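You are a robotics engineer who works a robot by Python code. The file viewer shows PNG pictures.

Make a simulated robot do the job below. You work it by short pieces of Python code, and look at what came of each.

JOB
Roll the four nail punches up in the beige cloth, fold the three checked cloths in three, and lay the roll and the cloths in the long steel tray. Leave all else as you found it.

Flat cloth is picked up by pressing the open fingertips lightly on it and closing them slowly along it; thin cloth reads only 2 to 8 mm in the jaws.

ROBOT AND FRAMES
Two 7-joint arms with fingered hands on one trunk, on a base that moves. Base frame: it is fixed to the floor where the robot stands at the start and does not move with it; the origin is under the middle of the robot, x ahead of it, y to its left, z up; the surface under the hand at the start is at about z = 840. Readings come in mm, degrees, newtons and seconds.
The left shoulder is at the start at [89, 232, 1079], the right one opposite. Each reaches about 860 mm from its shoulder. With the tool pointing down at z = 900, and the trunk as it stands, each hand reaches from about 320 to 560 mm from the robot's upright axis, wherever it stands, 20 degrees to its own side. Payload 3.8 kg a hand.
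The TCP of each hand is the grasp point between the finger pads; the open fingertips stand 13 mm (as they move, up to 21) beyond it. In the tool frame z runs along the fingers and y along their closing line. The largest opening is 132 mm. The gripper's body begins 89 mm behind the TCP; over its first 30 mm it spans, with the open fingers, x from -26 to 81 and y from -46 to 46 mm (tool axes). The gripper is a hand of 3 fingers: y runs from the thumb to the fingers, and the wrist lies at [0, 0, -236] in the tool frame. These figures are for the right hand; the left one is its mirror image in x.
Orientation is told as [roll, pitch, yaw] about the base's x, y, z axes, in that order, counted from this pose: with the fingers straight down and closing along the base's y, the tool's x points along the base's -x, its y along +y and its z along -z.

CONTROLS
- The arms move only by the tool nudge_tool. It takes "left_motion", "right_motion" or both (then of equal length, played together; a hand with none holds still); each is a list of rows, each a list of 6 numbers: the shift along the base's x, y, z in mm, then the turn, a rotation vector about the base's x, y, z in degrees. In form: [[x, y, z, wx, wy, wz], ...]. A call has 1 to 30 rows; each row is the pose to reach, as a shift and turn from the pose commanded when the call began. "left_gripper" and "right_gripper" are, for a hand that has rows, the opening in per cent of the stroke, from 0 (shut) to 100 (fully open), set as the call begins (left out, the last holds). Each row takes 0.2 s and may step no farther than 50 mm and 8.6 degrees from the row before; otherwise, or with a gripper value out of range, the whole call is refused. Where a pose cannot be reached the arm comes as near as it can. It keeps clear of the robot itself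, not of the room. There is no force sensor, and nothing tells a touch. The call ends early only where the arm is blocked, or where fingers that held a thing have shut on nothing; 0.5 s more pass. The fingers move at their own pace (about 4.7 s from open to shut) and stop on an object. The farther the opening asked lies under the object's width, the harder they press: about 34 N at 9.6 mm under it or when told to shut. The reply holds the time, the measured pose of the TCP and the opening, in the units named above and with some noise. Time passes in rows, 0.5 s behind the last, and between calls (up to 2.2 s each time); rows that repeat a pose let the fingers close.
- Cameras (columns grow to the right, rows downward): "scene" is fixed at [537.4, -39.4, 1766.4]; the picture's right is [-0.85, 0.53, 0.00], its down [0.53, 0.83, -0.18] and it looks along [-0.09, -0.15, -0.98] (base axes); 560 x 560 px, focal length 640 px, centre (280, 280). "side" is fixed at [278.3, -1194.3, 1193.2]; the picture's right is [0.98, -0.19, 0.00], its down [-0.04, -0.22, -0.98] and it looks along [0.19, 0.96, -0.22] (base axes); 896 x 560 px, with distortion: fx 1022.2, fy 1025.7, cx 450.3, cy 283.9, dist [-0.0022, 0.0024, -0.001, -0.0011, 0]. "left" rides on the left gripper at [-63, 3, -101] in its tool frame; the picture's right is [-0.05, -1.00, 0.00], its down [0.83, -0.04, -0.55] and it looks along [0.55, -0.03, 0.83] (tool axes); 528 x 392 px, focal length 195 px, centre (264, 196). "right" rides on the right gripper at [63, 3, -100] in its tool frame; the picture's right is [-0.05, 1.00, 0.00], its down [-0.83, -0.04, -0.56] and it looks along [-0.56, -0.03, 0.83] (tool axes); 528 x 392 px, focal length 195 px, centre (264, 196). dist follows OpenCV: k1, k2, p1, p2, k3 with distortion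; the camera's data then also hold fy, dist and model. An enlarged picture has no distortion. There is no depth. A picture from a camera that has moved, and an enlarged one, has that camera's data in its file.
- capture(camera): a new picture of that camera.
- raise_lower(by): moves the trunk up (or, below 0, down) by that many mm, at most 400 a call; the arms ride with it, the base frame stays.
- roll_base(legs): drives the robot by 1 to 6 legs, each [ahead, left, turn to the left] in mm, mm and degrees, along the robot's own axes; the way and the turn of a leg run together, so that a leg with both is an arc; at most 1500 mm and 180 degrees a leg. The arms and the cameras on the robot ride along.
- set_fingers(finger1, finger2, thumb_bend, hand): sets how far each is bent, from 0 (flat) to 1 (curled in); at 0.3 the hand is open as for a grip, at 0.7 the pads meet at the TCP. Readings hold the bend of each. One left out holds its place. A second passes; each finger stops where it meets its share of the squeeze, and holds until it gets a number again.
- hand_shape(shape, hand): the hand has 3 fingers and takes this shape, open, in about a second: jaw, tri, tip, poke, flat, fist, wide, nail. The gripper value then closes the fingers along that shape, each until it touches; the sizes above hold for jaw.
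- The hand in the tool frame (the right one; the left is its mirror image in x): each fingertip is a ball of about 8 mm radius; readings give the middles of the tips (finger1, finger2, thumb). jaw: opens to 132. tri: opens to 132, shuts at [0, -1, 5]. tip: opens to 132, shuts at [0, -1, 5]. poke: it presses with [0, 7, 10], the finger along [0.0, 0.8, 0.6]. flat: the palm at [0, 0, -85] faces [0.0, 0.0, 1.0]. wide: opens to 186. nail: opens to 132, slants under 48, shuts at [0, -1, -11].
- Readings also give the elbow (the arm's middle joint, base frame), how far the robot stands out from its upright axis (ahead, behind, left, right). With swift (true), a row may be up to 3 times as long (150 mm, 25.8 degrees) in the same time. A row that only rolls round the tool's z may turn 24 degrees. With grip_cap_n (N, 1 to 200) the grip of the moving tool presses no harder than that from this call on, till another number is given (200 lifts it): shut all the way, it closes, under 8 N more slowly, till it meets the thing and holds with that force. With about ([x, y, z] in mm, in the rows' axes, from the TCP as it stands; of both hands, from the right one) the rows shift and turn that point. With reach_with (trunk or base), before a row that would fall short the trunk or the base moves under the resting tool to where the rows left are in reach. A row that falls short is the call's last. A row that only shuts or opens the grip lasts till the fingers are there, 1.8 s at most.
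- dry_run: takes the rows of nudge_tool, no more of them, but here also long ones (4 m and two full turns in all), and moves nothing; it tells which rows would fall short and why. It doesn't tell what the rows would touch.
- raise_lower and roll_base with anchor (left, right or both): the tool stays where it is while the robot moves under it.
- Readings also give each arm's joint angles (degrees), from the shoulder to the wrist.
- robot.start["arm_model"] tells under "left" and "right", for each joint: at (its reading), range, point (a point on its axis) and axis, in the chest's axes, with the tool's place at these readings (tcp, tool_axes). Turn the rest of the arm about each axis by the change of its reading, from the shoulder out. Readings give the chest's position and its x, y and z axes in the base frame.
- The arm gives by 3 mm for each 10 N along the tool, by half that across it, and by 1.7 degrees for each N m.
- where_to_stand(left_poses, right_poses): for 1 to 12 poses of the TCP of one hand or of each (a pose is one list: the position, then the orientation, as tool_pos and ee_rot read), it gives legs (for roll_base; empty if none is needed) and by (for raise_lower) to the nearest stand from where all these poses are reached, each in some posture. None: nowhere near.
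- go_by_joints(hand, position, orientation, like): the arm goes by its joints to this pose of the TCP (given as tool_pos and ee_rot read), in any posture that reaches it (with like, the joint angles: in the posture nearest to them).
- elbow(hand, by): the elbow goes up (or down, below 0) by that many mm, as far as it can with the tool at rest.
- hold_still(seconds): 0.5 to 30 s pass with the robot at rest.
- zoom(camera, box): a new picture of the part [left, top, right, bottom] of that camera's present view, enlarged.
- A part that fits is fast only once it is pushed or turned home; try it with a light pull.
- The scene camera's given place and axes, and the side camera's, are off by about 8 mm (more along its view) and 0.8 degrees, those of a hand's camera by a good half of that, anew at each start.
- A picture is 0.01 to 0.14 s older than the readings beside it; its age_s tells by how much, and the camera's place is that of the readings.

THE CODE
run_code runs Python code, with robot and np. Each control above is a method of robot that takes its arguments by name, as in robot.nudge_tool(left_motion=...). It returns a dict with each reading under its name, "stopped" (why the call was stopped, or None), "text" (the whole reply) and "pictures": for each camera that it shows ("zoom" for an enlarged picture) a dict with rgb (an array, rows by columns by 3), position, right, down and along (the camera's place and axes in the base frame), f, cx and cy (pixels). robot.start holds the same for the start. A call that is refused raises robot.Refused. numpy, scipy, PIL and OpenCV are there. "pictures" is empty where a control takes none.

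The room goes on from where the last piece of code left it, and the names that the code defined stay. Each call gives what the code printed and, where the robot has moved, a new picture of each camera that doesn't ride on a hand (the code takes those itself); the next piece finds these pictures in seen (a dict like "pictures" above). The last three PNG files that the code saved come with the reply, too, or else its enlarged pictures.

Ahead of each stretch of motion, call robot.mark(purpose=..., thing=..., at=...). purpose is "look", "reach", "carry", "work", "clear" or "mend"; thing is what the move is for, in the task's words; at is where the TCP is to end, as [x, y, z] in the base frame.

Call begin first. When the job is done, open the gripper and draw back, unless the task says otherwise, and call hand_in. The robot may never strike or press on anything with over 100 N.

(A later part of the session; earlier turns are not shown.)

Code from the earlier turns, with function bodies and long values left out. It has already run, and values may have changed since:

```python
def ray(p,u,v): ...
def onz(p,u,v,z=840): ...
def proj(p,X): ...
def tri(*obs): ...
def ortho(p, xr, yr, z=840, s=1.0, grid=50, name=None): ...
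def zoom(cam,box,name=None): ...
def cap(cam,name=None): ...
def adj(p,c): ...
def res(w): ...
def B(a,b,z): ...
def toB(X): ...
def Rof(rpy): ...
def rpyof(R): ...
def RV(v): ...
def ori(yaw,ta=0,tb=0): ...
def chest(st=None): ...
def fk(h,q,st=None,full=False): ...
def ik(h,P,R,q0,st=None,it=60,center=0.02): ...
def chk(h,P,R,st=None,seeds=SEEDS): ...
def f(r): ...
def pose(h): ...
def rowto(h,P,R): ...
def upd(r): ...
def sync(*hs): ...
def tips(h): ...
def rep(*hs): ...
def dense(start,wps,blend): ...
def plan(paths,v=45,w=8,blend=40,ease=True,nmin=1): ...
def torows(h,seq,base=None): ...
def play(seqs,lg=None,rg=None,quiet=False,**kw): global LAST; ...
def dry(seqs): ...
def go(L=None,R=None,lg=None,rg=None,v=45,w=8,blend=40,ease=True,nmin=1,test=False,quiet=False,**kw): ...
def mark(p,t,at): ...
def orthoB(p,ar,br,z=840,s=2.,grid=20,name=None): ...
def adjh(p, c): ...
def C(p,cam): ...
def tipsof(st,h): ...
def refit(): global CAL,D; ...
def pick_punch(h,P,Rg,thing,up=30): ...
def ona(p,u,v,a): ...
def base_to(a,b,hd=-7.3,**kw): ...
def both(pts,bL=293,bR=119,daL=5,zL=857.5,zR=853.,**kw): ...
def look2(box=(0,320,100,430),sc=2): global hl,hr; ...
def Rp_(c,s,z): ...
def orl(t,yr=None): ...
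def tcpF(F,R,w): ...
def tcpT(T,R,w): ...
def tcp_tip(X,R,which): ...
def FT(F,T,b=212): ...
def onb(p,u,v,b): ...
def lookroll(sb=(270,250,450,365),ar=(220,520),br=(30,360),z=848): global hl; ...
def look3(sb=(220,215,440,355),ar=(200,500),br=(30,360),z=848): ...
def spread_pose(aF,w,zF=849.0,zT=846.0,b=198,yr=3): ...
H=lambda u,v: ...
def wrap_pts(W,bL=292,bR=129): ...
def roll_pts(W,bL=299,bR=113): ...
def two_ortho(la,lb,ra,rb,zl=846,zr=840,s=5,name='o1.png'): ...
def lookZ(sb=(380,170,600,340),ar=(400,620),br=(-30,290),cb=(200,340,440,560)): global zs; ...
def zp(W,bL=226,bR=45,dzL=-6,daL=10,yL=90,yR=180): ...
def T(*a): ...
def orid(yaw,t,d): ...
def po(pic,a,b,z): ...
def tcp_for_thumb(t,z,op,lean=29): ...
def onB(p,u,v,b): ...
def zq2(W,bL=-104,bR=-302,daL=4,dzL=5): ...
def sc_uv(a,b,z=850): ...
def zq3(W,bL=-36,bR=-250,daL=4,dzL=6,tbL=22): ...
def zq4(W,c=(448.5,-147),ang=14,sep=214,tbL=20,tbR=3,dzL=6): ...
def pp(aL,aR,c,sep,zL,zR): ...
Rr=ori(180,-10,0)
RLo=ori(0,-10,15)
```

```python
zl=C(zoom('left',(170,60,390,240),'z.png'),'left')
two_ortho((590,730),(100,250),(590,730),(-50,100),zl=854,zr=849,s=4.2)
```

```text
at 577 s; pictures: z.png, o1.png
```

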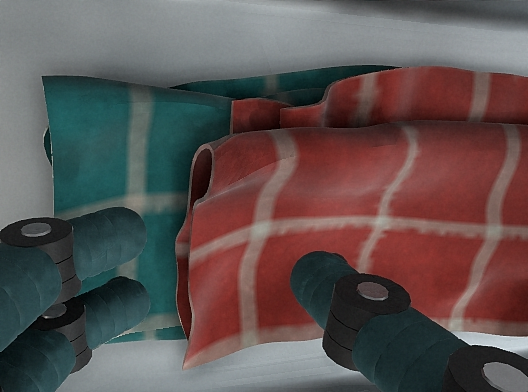

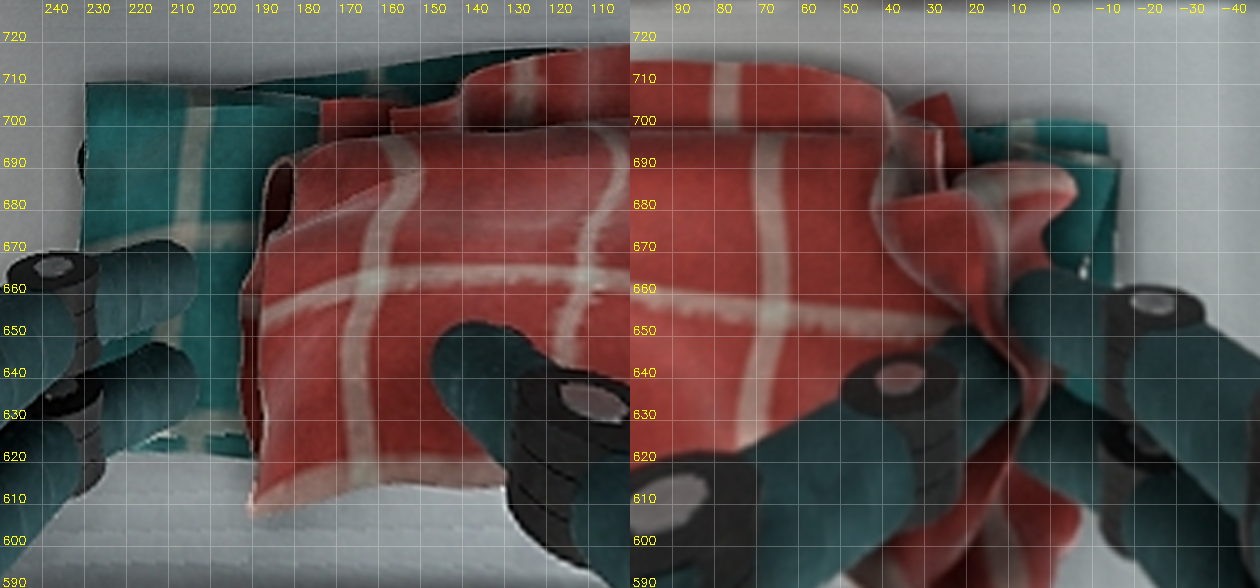

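```python
mark('mend','folded red cloth',B(659,242,872))
play({'left':[(B(659,187,882),RLo),(B(659,187,875),RLo),(B(659,187,872),RLo)]})
zl=C(zoom('left',(140,80,360,260),'z.png'),'left')
```

```text
left t 577.4 tcp [658.7 187.3 873.6] err [-0.3  0.3  1.6] [ 0.1 -0.3  0.1] open 41.2 q [114, 67, -84, 74, -72, 69, -59] 
   tips [[671.4, 213.6, 863.2], [648.6, 212.4, 859.9], [659.2, 157.8, 877.8]] tipz [5.4 4.8 3.7]
at 577 s; pictures: scene, side, z.png
```

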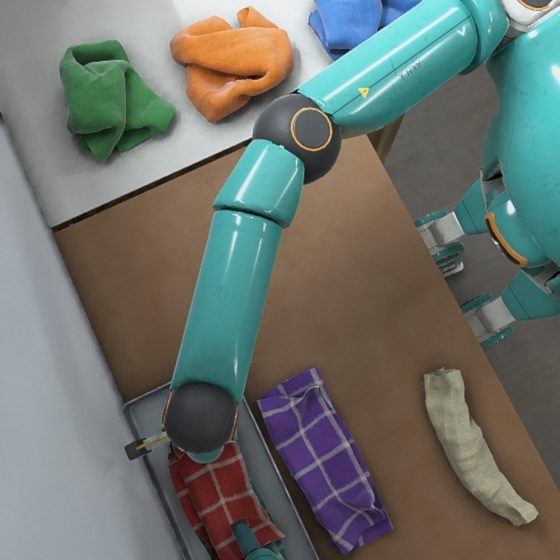

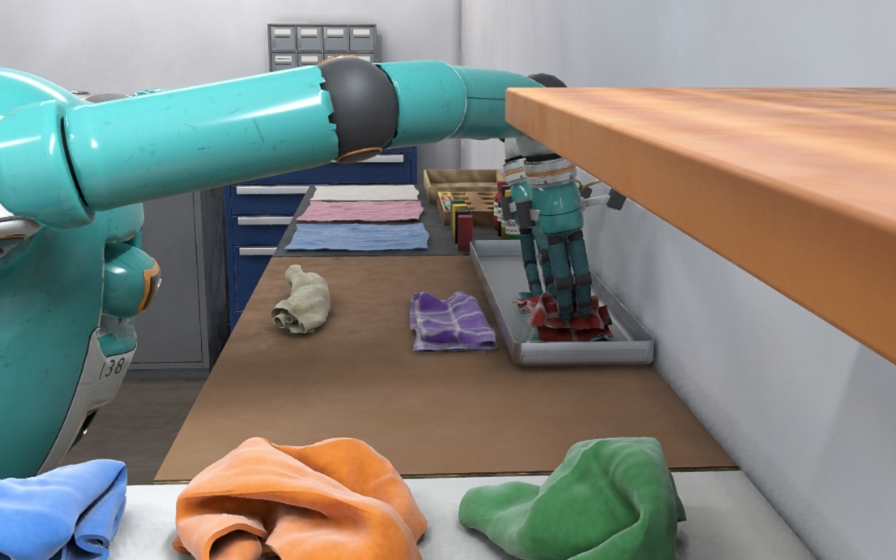

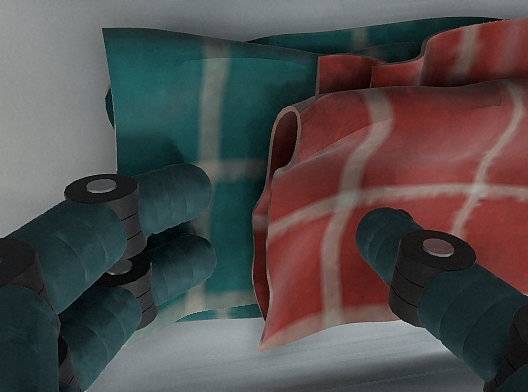

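```python
play({'left':[(B(659,187+55*k,870.5),RLo) for k in(0,.08,.22,.4,.58,.76,.9,1)]})
look2((20,330,100,500),1.8)
zs=C(zoom('side',(490,250,660,375),'z1.png'),'side')
two_ortho((590,730),(120,300),(590,730),(-50,130),zl=854,zr=849,s=4)
```

```text
left t 579.5 tcp [658.8 241.  873.3] err [-0.2 -1.   2.8] [ 0.1 -0.2 -0. ] open 41.7 q [112, 71, -84, 71, -70, 70, -67] 
   tips [[671.5, 267.2, 862.9], [649.2, 267.6, 858.7], [659.3, 211.4, 877.5]] tipz [5.4 5.4 3.7]
at 579 s; pictures: scene, side, h.png, z1.png, o1.png
```

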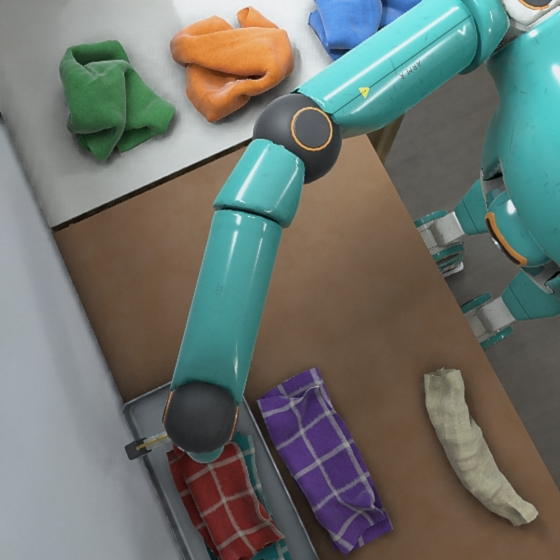

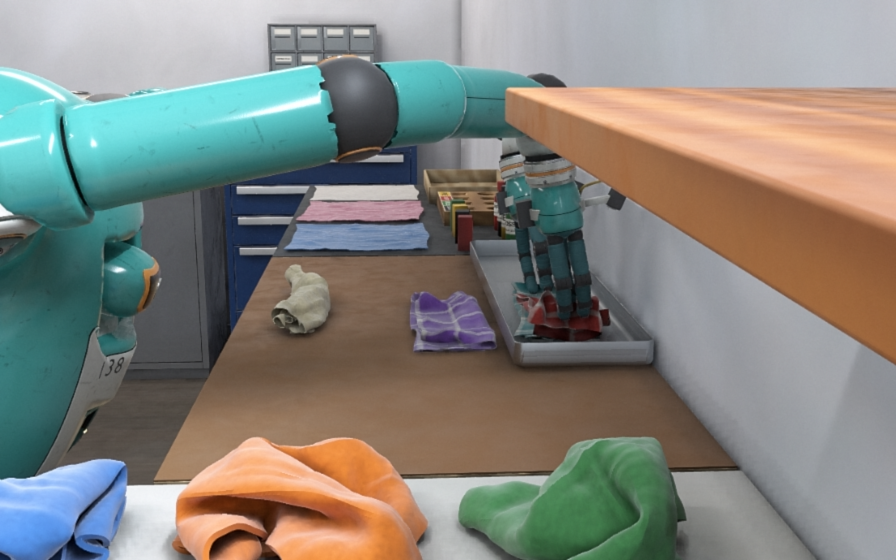

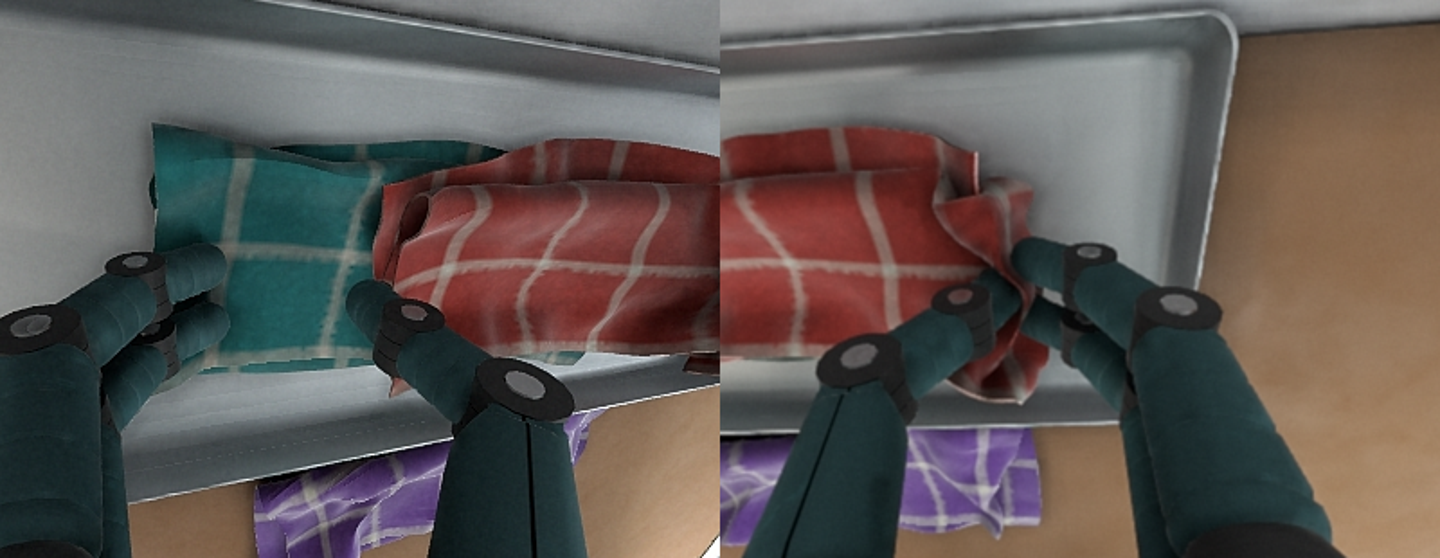

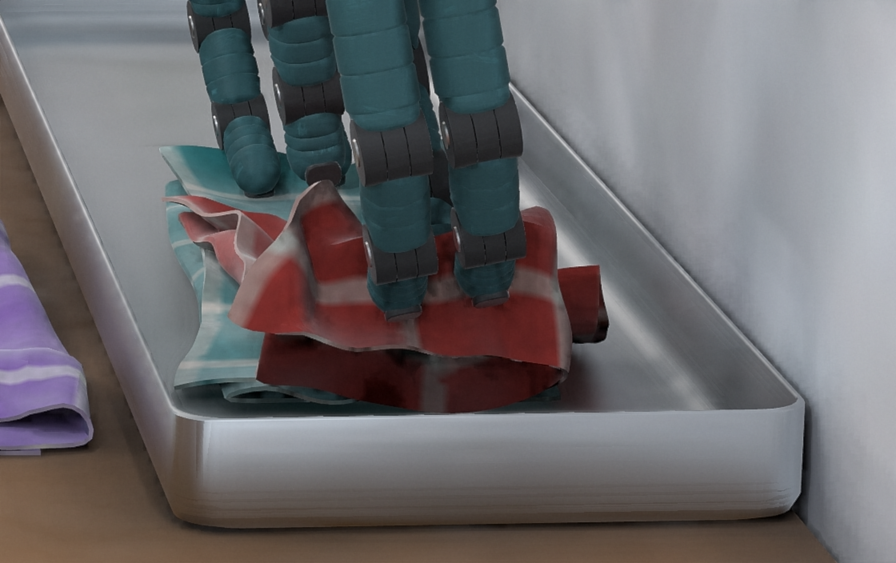

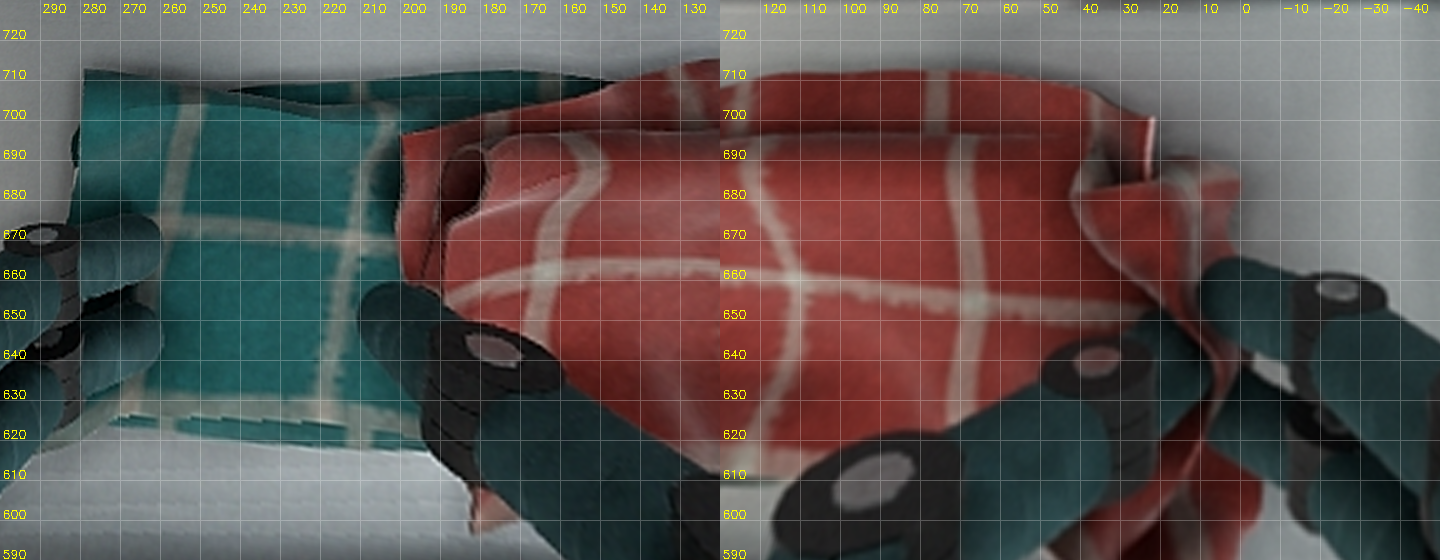

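```python
mark('mend','folded red cloth',B(654,14,857))
go(R=[(B(655,2,912),Rr)],v=12)
zr=C(zoom('right',(170,80,370,280),'z2.png'),'right')
zs=C(zoom('side',(490,250,660,375),'z1.png'),'side')
zl=C(zoom('left',(300,60,528,260),'z.png'),'left')
```

```text
right t 580.7 tcp [655.1   1.5 912.8] err [ 0.1 -0.5  0.8] [-0.  -0.   0.2] open 0.0 q [131, 22, -92, 45, -77, 82, -40] 
   tips [[667.6, -5.7, 909.1], [644.0, -4.3, 904.8], [655.7, 7.1, 908.3]] tipz [5.8 5.9 4.5]
at 581 s; pictures: scene, side, z2.png, z1.png, z.png
```

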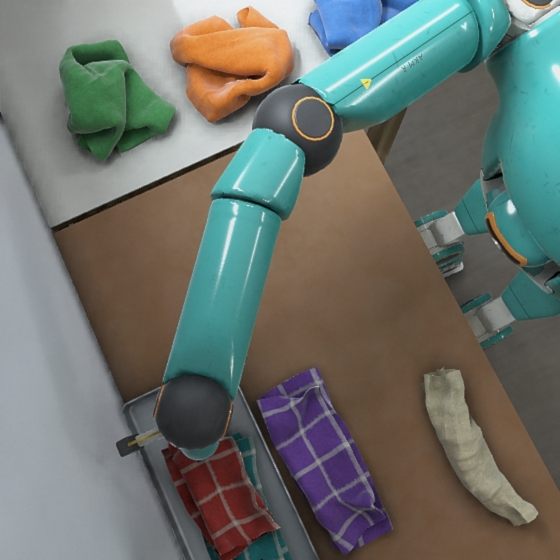

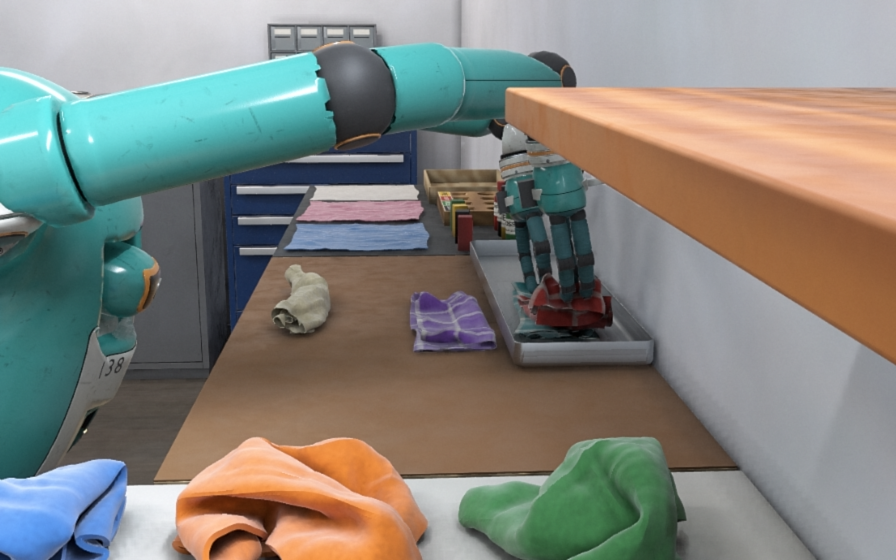

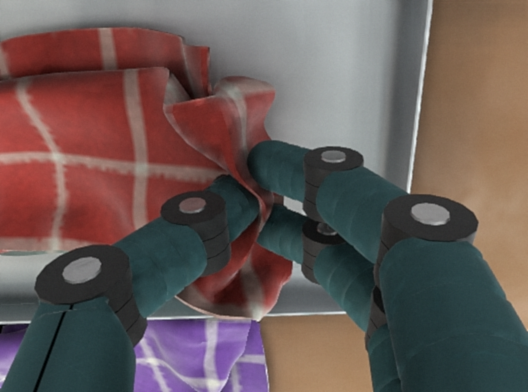

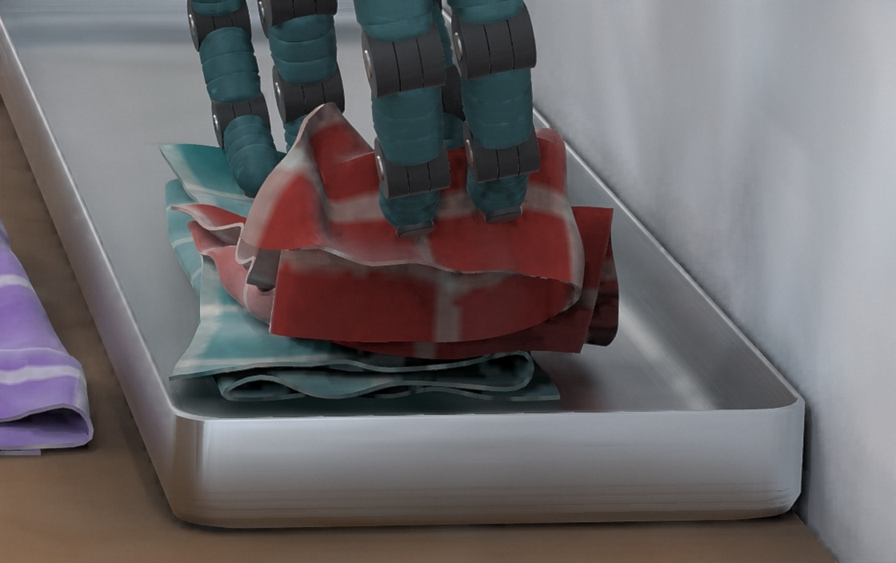

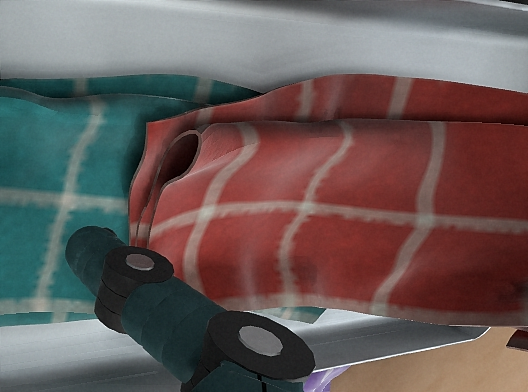

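```python
W=[(4,903),(8,891),(17,886),(28,881),(38,875),(43,868),(40,864),(31,862),(21,860),(13,858),(11,857)]
play({'right':[(B(654,b,z),Rr) for b,z in W]})
look2((20,330,100,500),1.8)
zs=C(zoom('side',(490,250,660,375),'z1.png'),'side')
zr=C(zoom('right',(170,80,370,280),'z2.png'),'right')
```

```text
right t 583.2 tcp [653.1  11.7 860.9] err [-0.9  0.7  3.9] [ 0.2 -0.2  0.2] open 0.0 q [127, 20, -93, 46, -80, 77, -38] 
   tips [[665.6, 4.5, 857.2], [642.0, 6.0, 852.9], [653.7, 17.3, 856.5]] tipz [5.8 5.9 4.5]
at 583 s; pictures: scene, side, h.png, z1.png, z2.png
```

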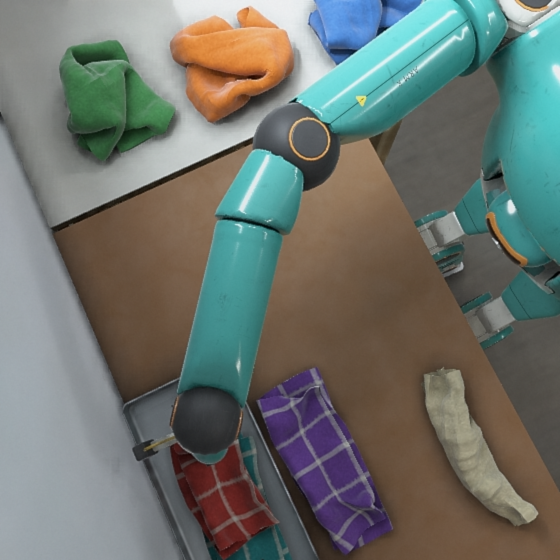

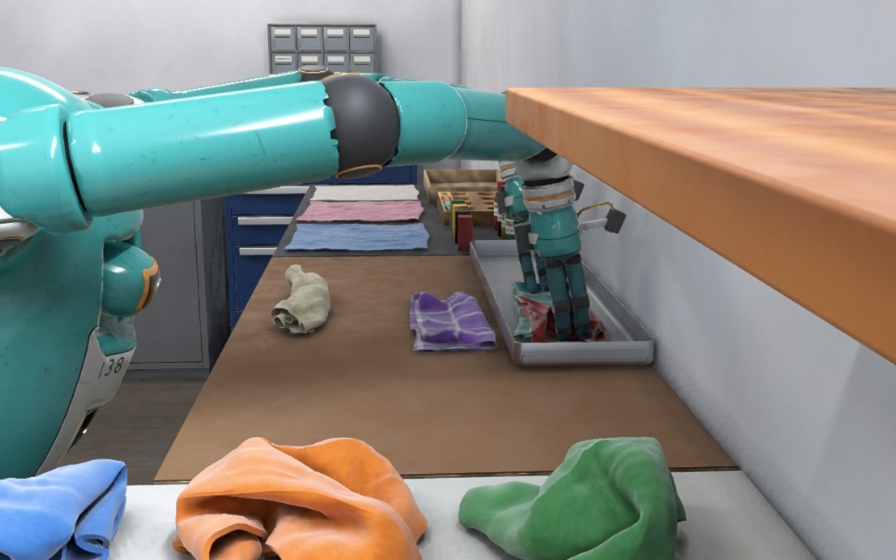

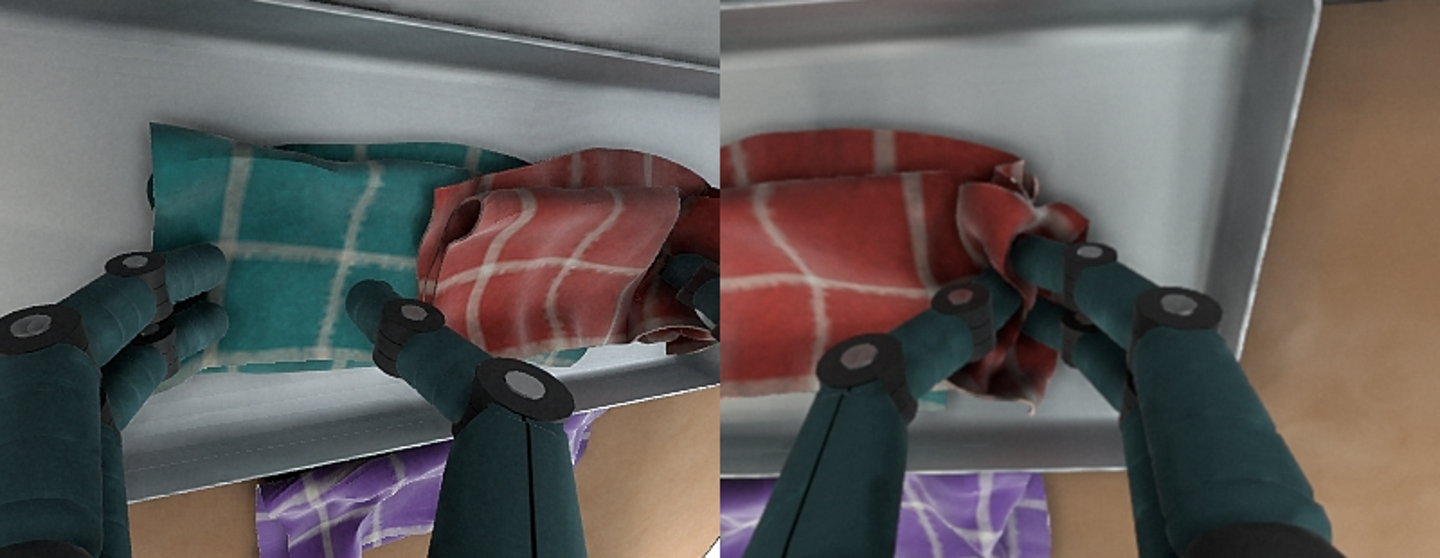

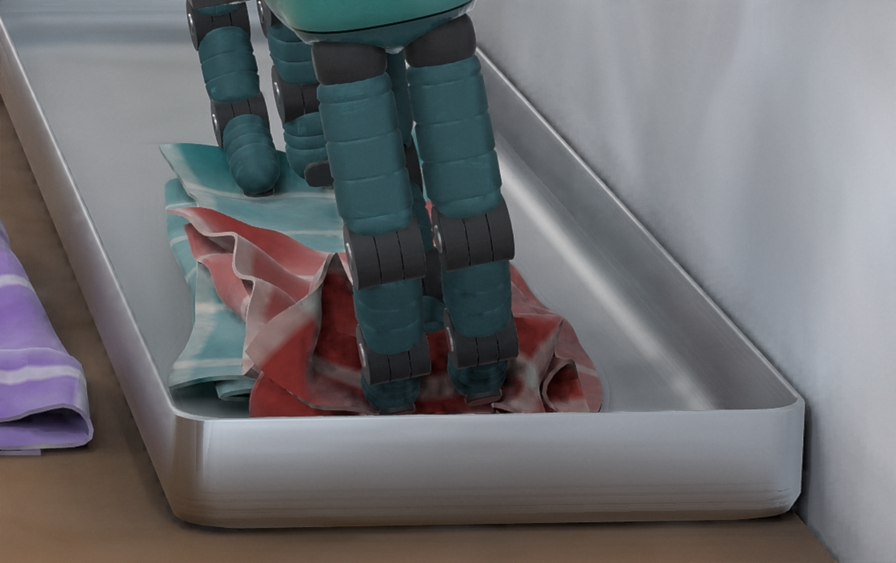

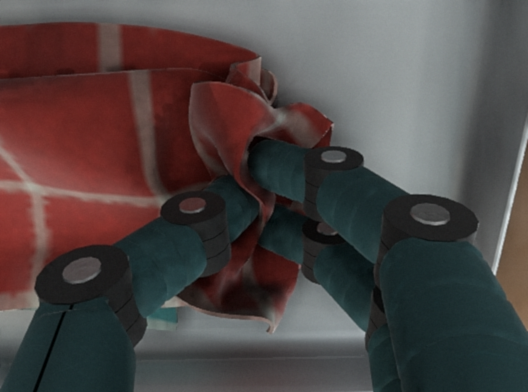

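```python
ks=[.05,.25,.45,.65,.85,1,1]
play({'right':[(B(654,11-16*k,857.2),Rr) for k in ks],'left':[(B(659,242+17*k,870.5),RLo) for k in ks]},rg=32)
look2((20,330,100,500),1.8)
zs=C(zoom('side',(490,250,660,375),'z1.png'),'side')
zr=C(zoom('right',(170,80,370,280),'z2.png'),'right')
```

```text
right t 585.7 tcp [653.8  -5.9 859.6] err [-0.2 -0.9  2.4] [ 0.2 -0.2  0.1] open 36.3 q [127, 23, -95, 50, -78, 76, -37] 
   tips [[665.7, -28.3, 856.4], [643.3, -29.9, 852.6], [654.9, 24.8, 855.2]] tipz [5.2 4.9 4.6]
left t 585.7 tcp [658.1 257.9 873.7] err [-0.9 -1.1  3.2] [ 0.2 -0.2  0. ] open 41.5 q [112, 72, -84, 70, -69, 70, -70] 
   tips [[670.7, 284.1, 863.3], [648.5, 284.6, 859.1], [658.5, 228.4, 877.8]] tipz [5.4 5.4 3.7]
at 586 s; pictures: scene, side, h.png, z1.png, z2.png
```

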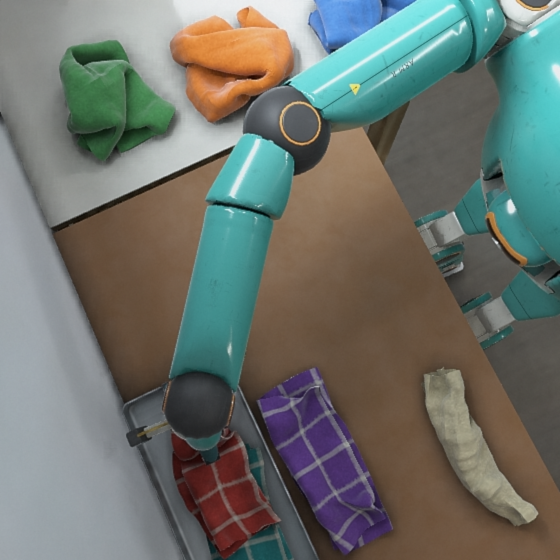

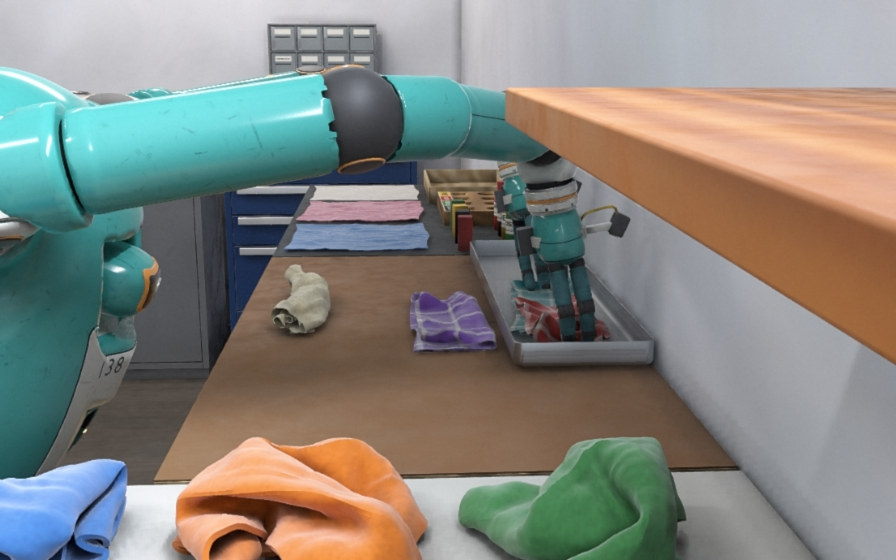

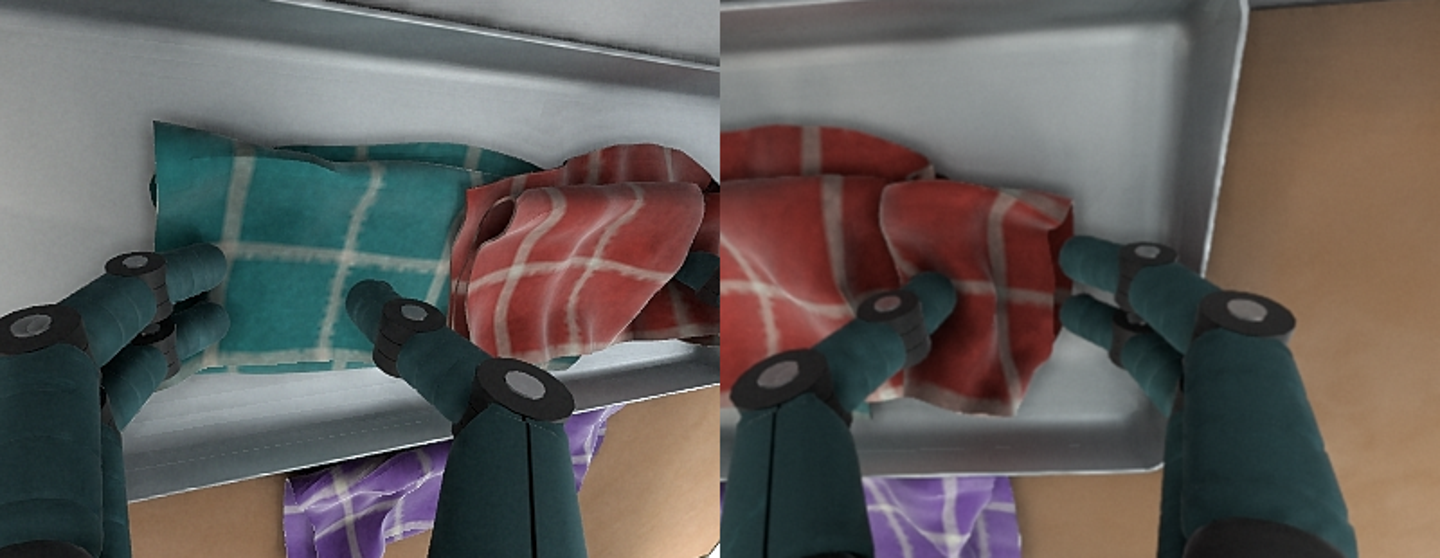

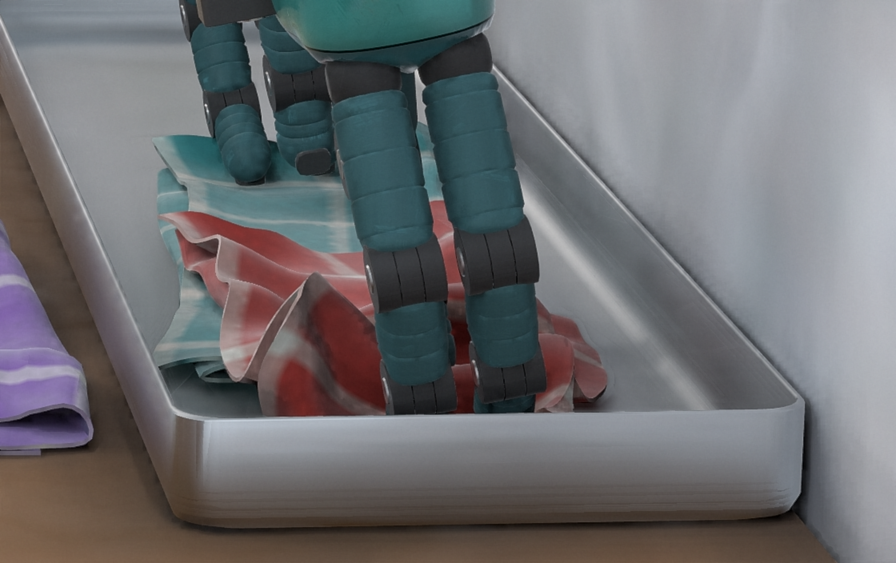

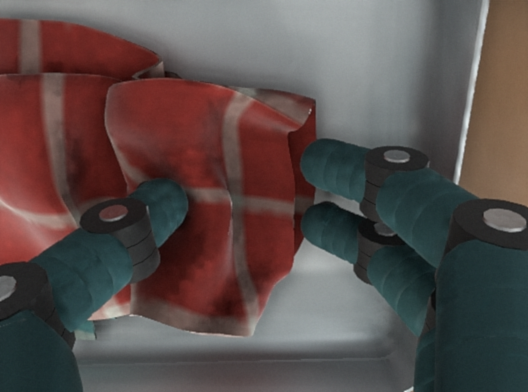

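```python
two_ortho((580,730),(120,320),(580,730),(-60,140),zl=856,zr=847,s=3.6)
zc4=C(zoom('scene',(130,380,330,560),'z3.png'),'scene')
```

```text
at 586 s; pictures: o1.png, z3.png
```

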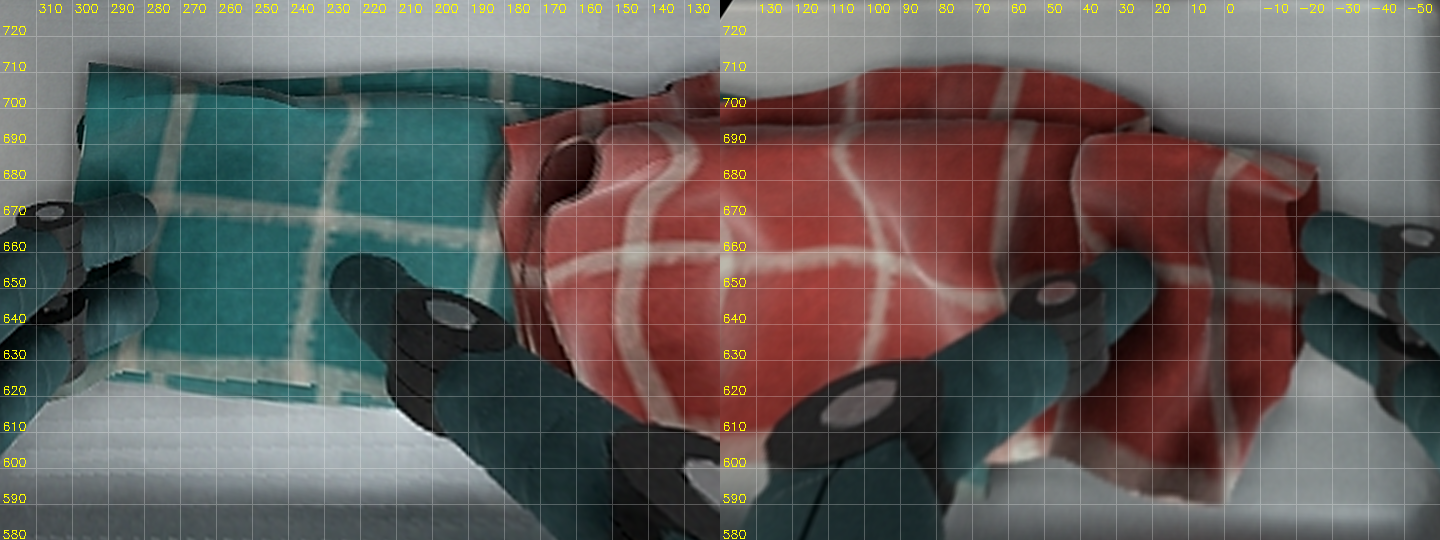

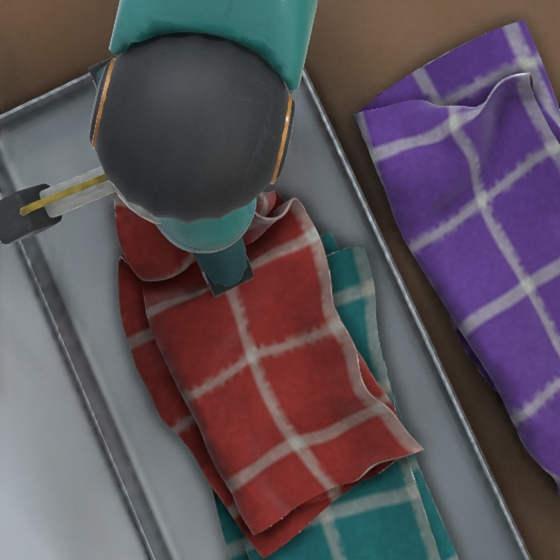

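```python
mark('mend','folded red cloth',B(658,132,873))
Wr=[(-6,866),(-6,877),(-6,885),(-6,888),(-6,888),(-6,886),(-5,880),(-5,872),(-5,864),(-5,859),(-5,857)]
Wl=[(259,877),(256,888),(240,895),(210,897),(178,897),(152,896),(137,893),(133,887),(133,880),(133,875),(133,873)]
play({'right':[(B(654,b,z),Rr) for b,z in Wr[:2]],'left':[(B(659,b,z),RLo) for b,z in Wl[:2]]},quiet=True)
play({'right':[(B(654,b,z),Rr) for b,z in Wr[2:]],'left':[(B(659,b,z),RLo) for b,z in Wl[2:]]},rg=0)
look2((20,330,100,500),1.8)
```

```text
right t 589.0 tcp [653.7  -5.6 857.6] err [-0.3 -0.6  0.6] [ 0.  -0.1  0.2] open 0.0 q [127, 23, -95, 50, -78, 76, -37] 
   tips [[666.3, -8.0, 855.7], [642.0, -10.2, 851.6], [654.1, -6.4, 855.7]] tipz [4.1 3.9 1.9]
left t 589.0 tcp [658.6 133.5 875. ] err [-0.4  0.5  2. ] [ 0.2 -0.3  0.1] open 41.6 q [116, 62, -85, 75, -74, 68, -53] 
   tips [[671.2, 159.7, 864.6], [648.5, 159.8, 861.0], [659.1, 103.9, 879.1]] tipz [5.4 4.8 3.7]
at 589 s; pictures: scene, side, h.png
```

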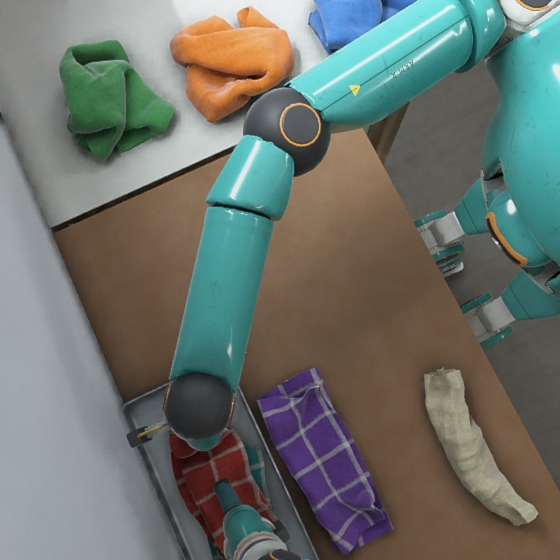

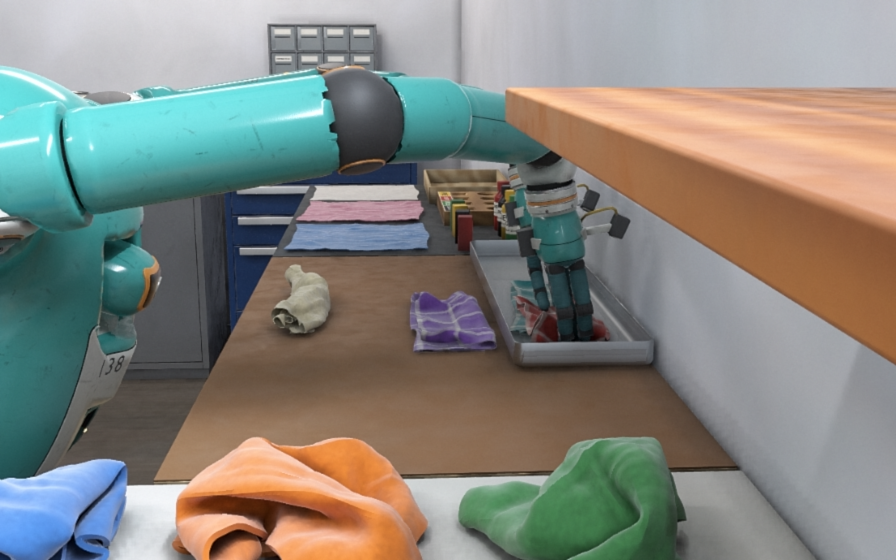

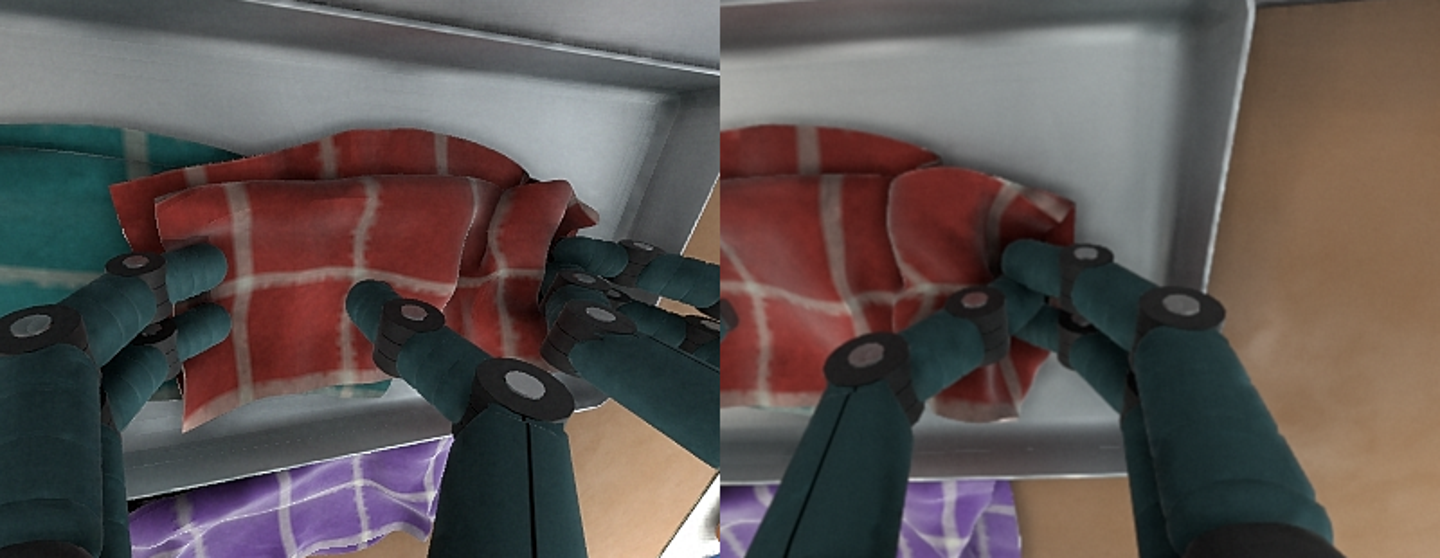

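```python
play({'right':[(B(654,-5,853.5),Rr)],'left':[(B(659,133,872.2),RLo)]})
```

```text
right t 589.5 tcp [653.3  -5.6 855.8] err [-0.7 -0.6  2.3] [ 0.  -0.1  0.2] open 0.0 q [127, 23, -95, 50, -78, 75, -37] 
   tips [[666.0, -8.1, 853.9], [641.6, -10.3, 849.8], [653.7, -6.4, 853.9]] tipz [4.1 3.9 1.9]
left t 589.5 tcp [658.5 133.6 875.2] err [-0.5  0.6  3. ] [ 0.3 -0.3  0.1] open 41.2 q [116, 62, -85, 75, -74, 68, -53] 
   tips [[671.1, 159.9, 864.9], [648.3, 160.0, 861.3], [659.0, 104.1, 879.3]] tipz [5.4 4.8 3.7]
at 590 s; pictures: scene, side
```

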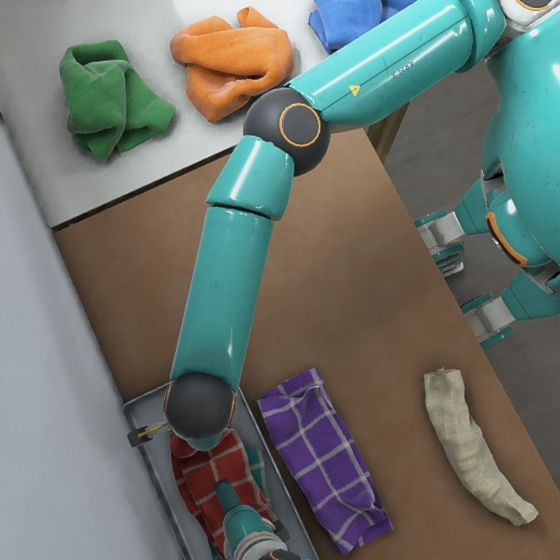

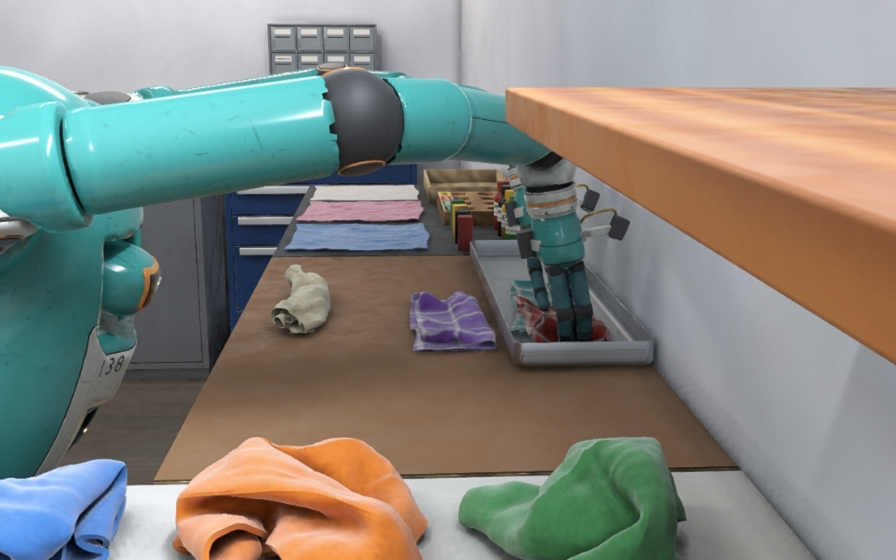

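```python
mark('mend','folded red cloth',B(659,181,873))
play({'left':[(B(659,133+48*k,872.2),RLo) for k in(.08,.22,.4,.58,.76,.9,1)]})
look2((20,330,60,500),1.7)
zs=C(zoom('side',(490,250,660,375),'z1.png'),'side')
two_ortho((580,730),(100,360),(580,730),(-60,100),zl=856,zr=847,s=3.4)
```

```text
left t 591.4 tcp [658.9 179.2 875.4] err [-0.1 -1.8  3.2] [ 0.1 -0.4  0.1] open 41.5 q [114, 66, -84, 74, -72, 69, -58] 
   tips [[671.5, 205.4, 865.0], [648.5, 205.9, 861.5], [659.3, 149.6, 879.6]] tipz [5.4 4.5 3.7]
at 591 s; pictures: scene, side, h.png, z1.png, o1.png
```

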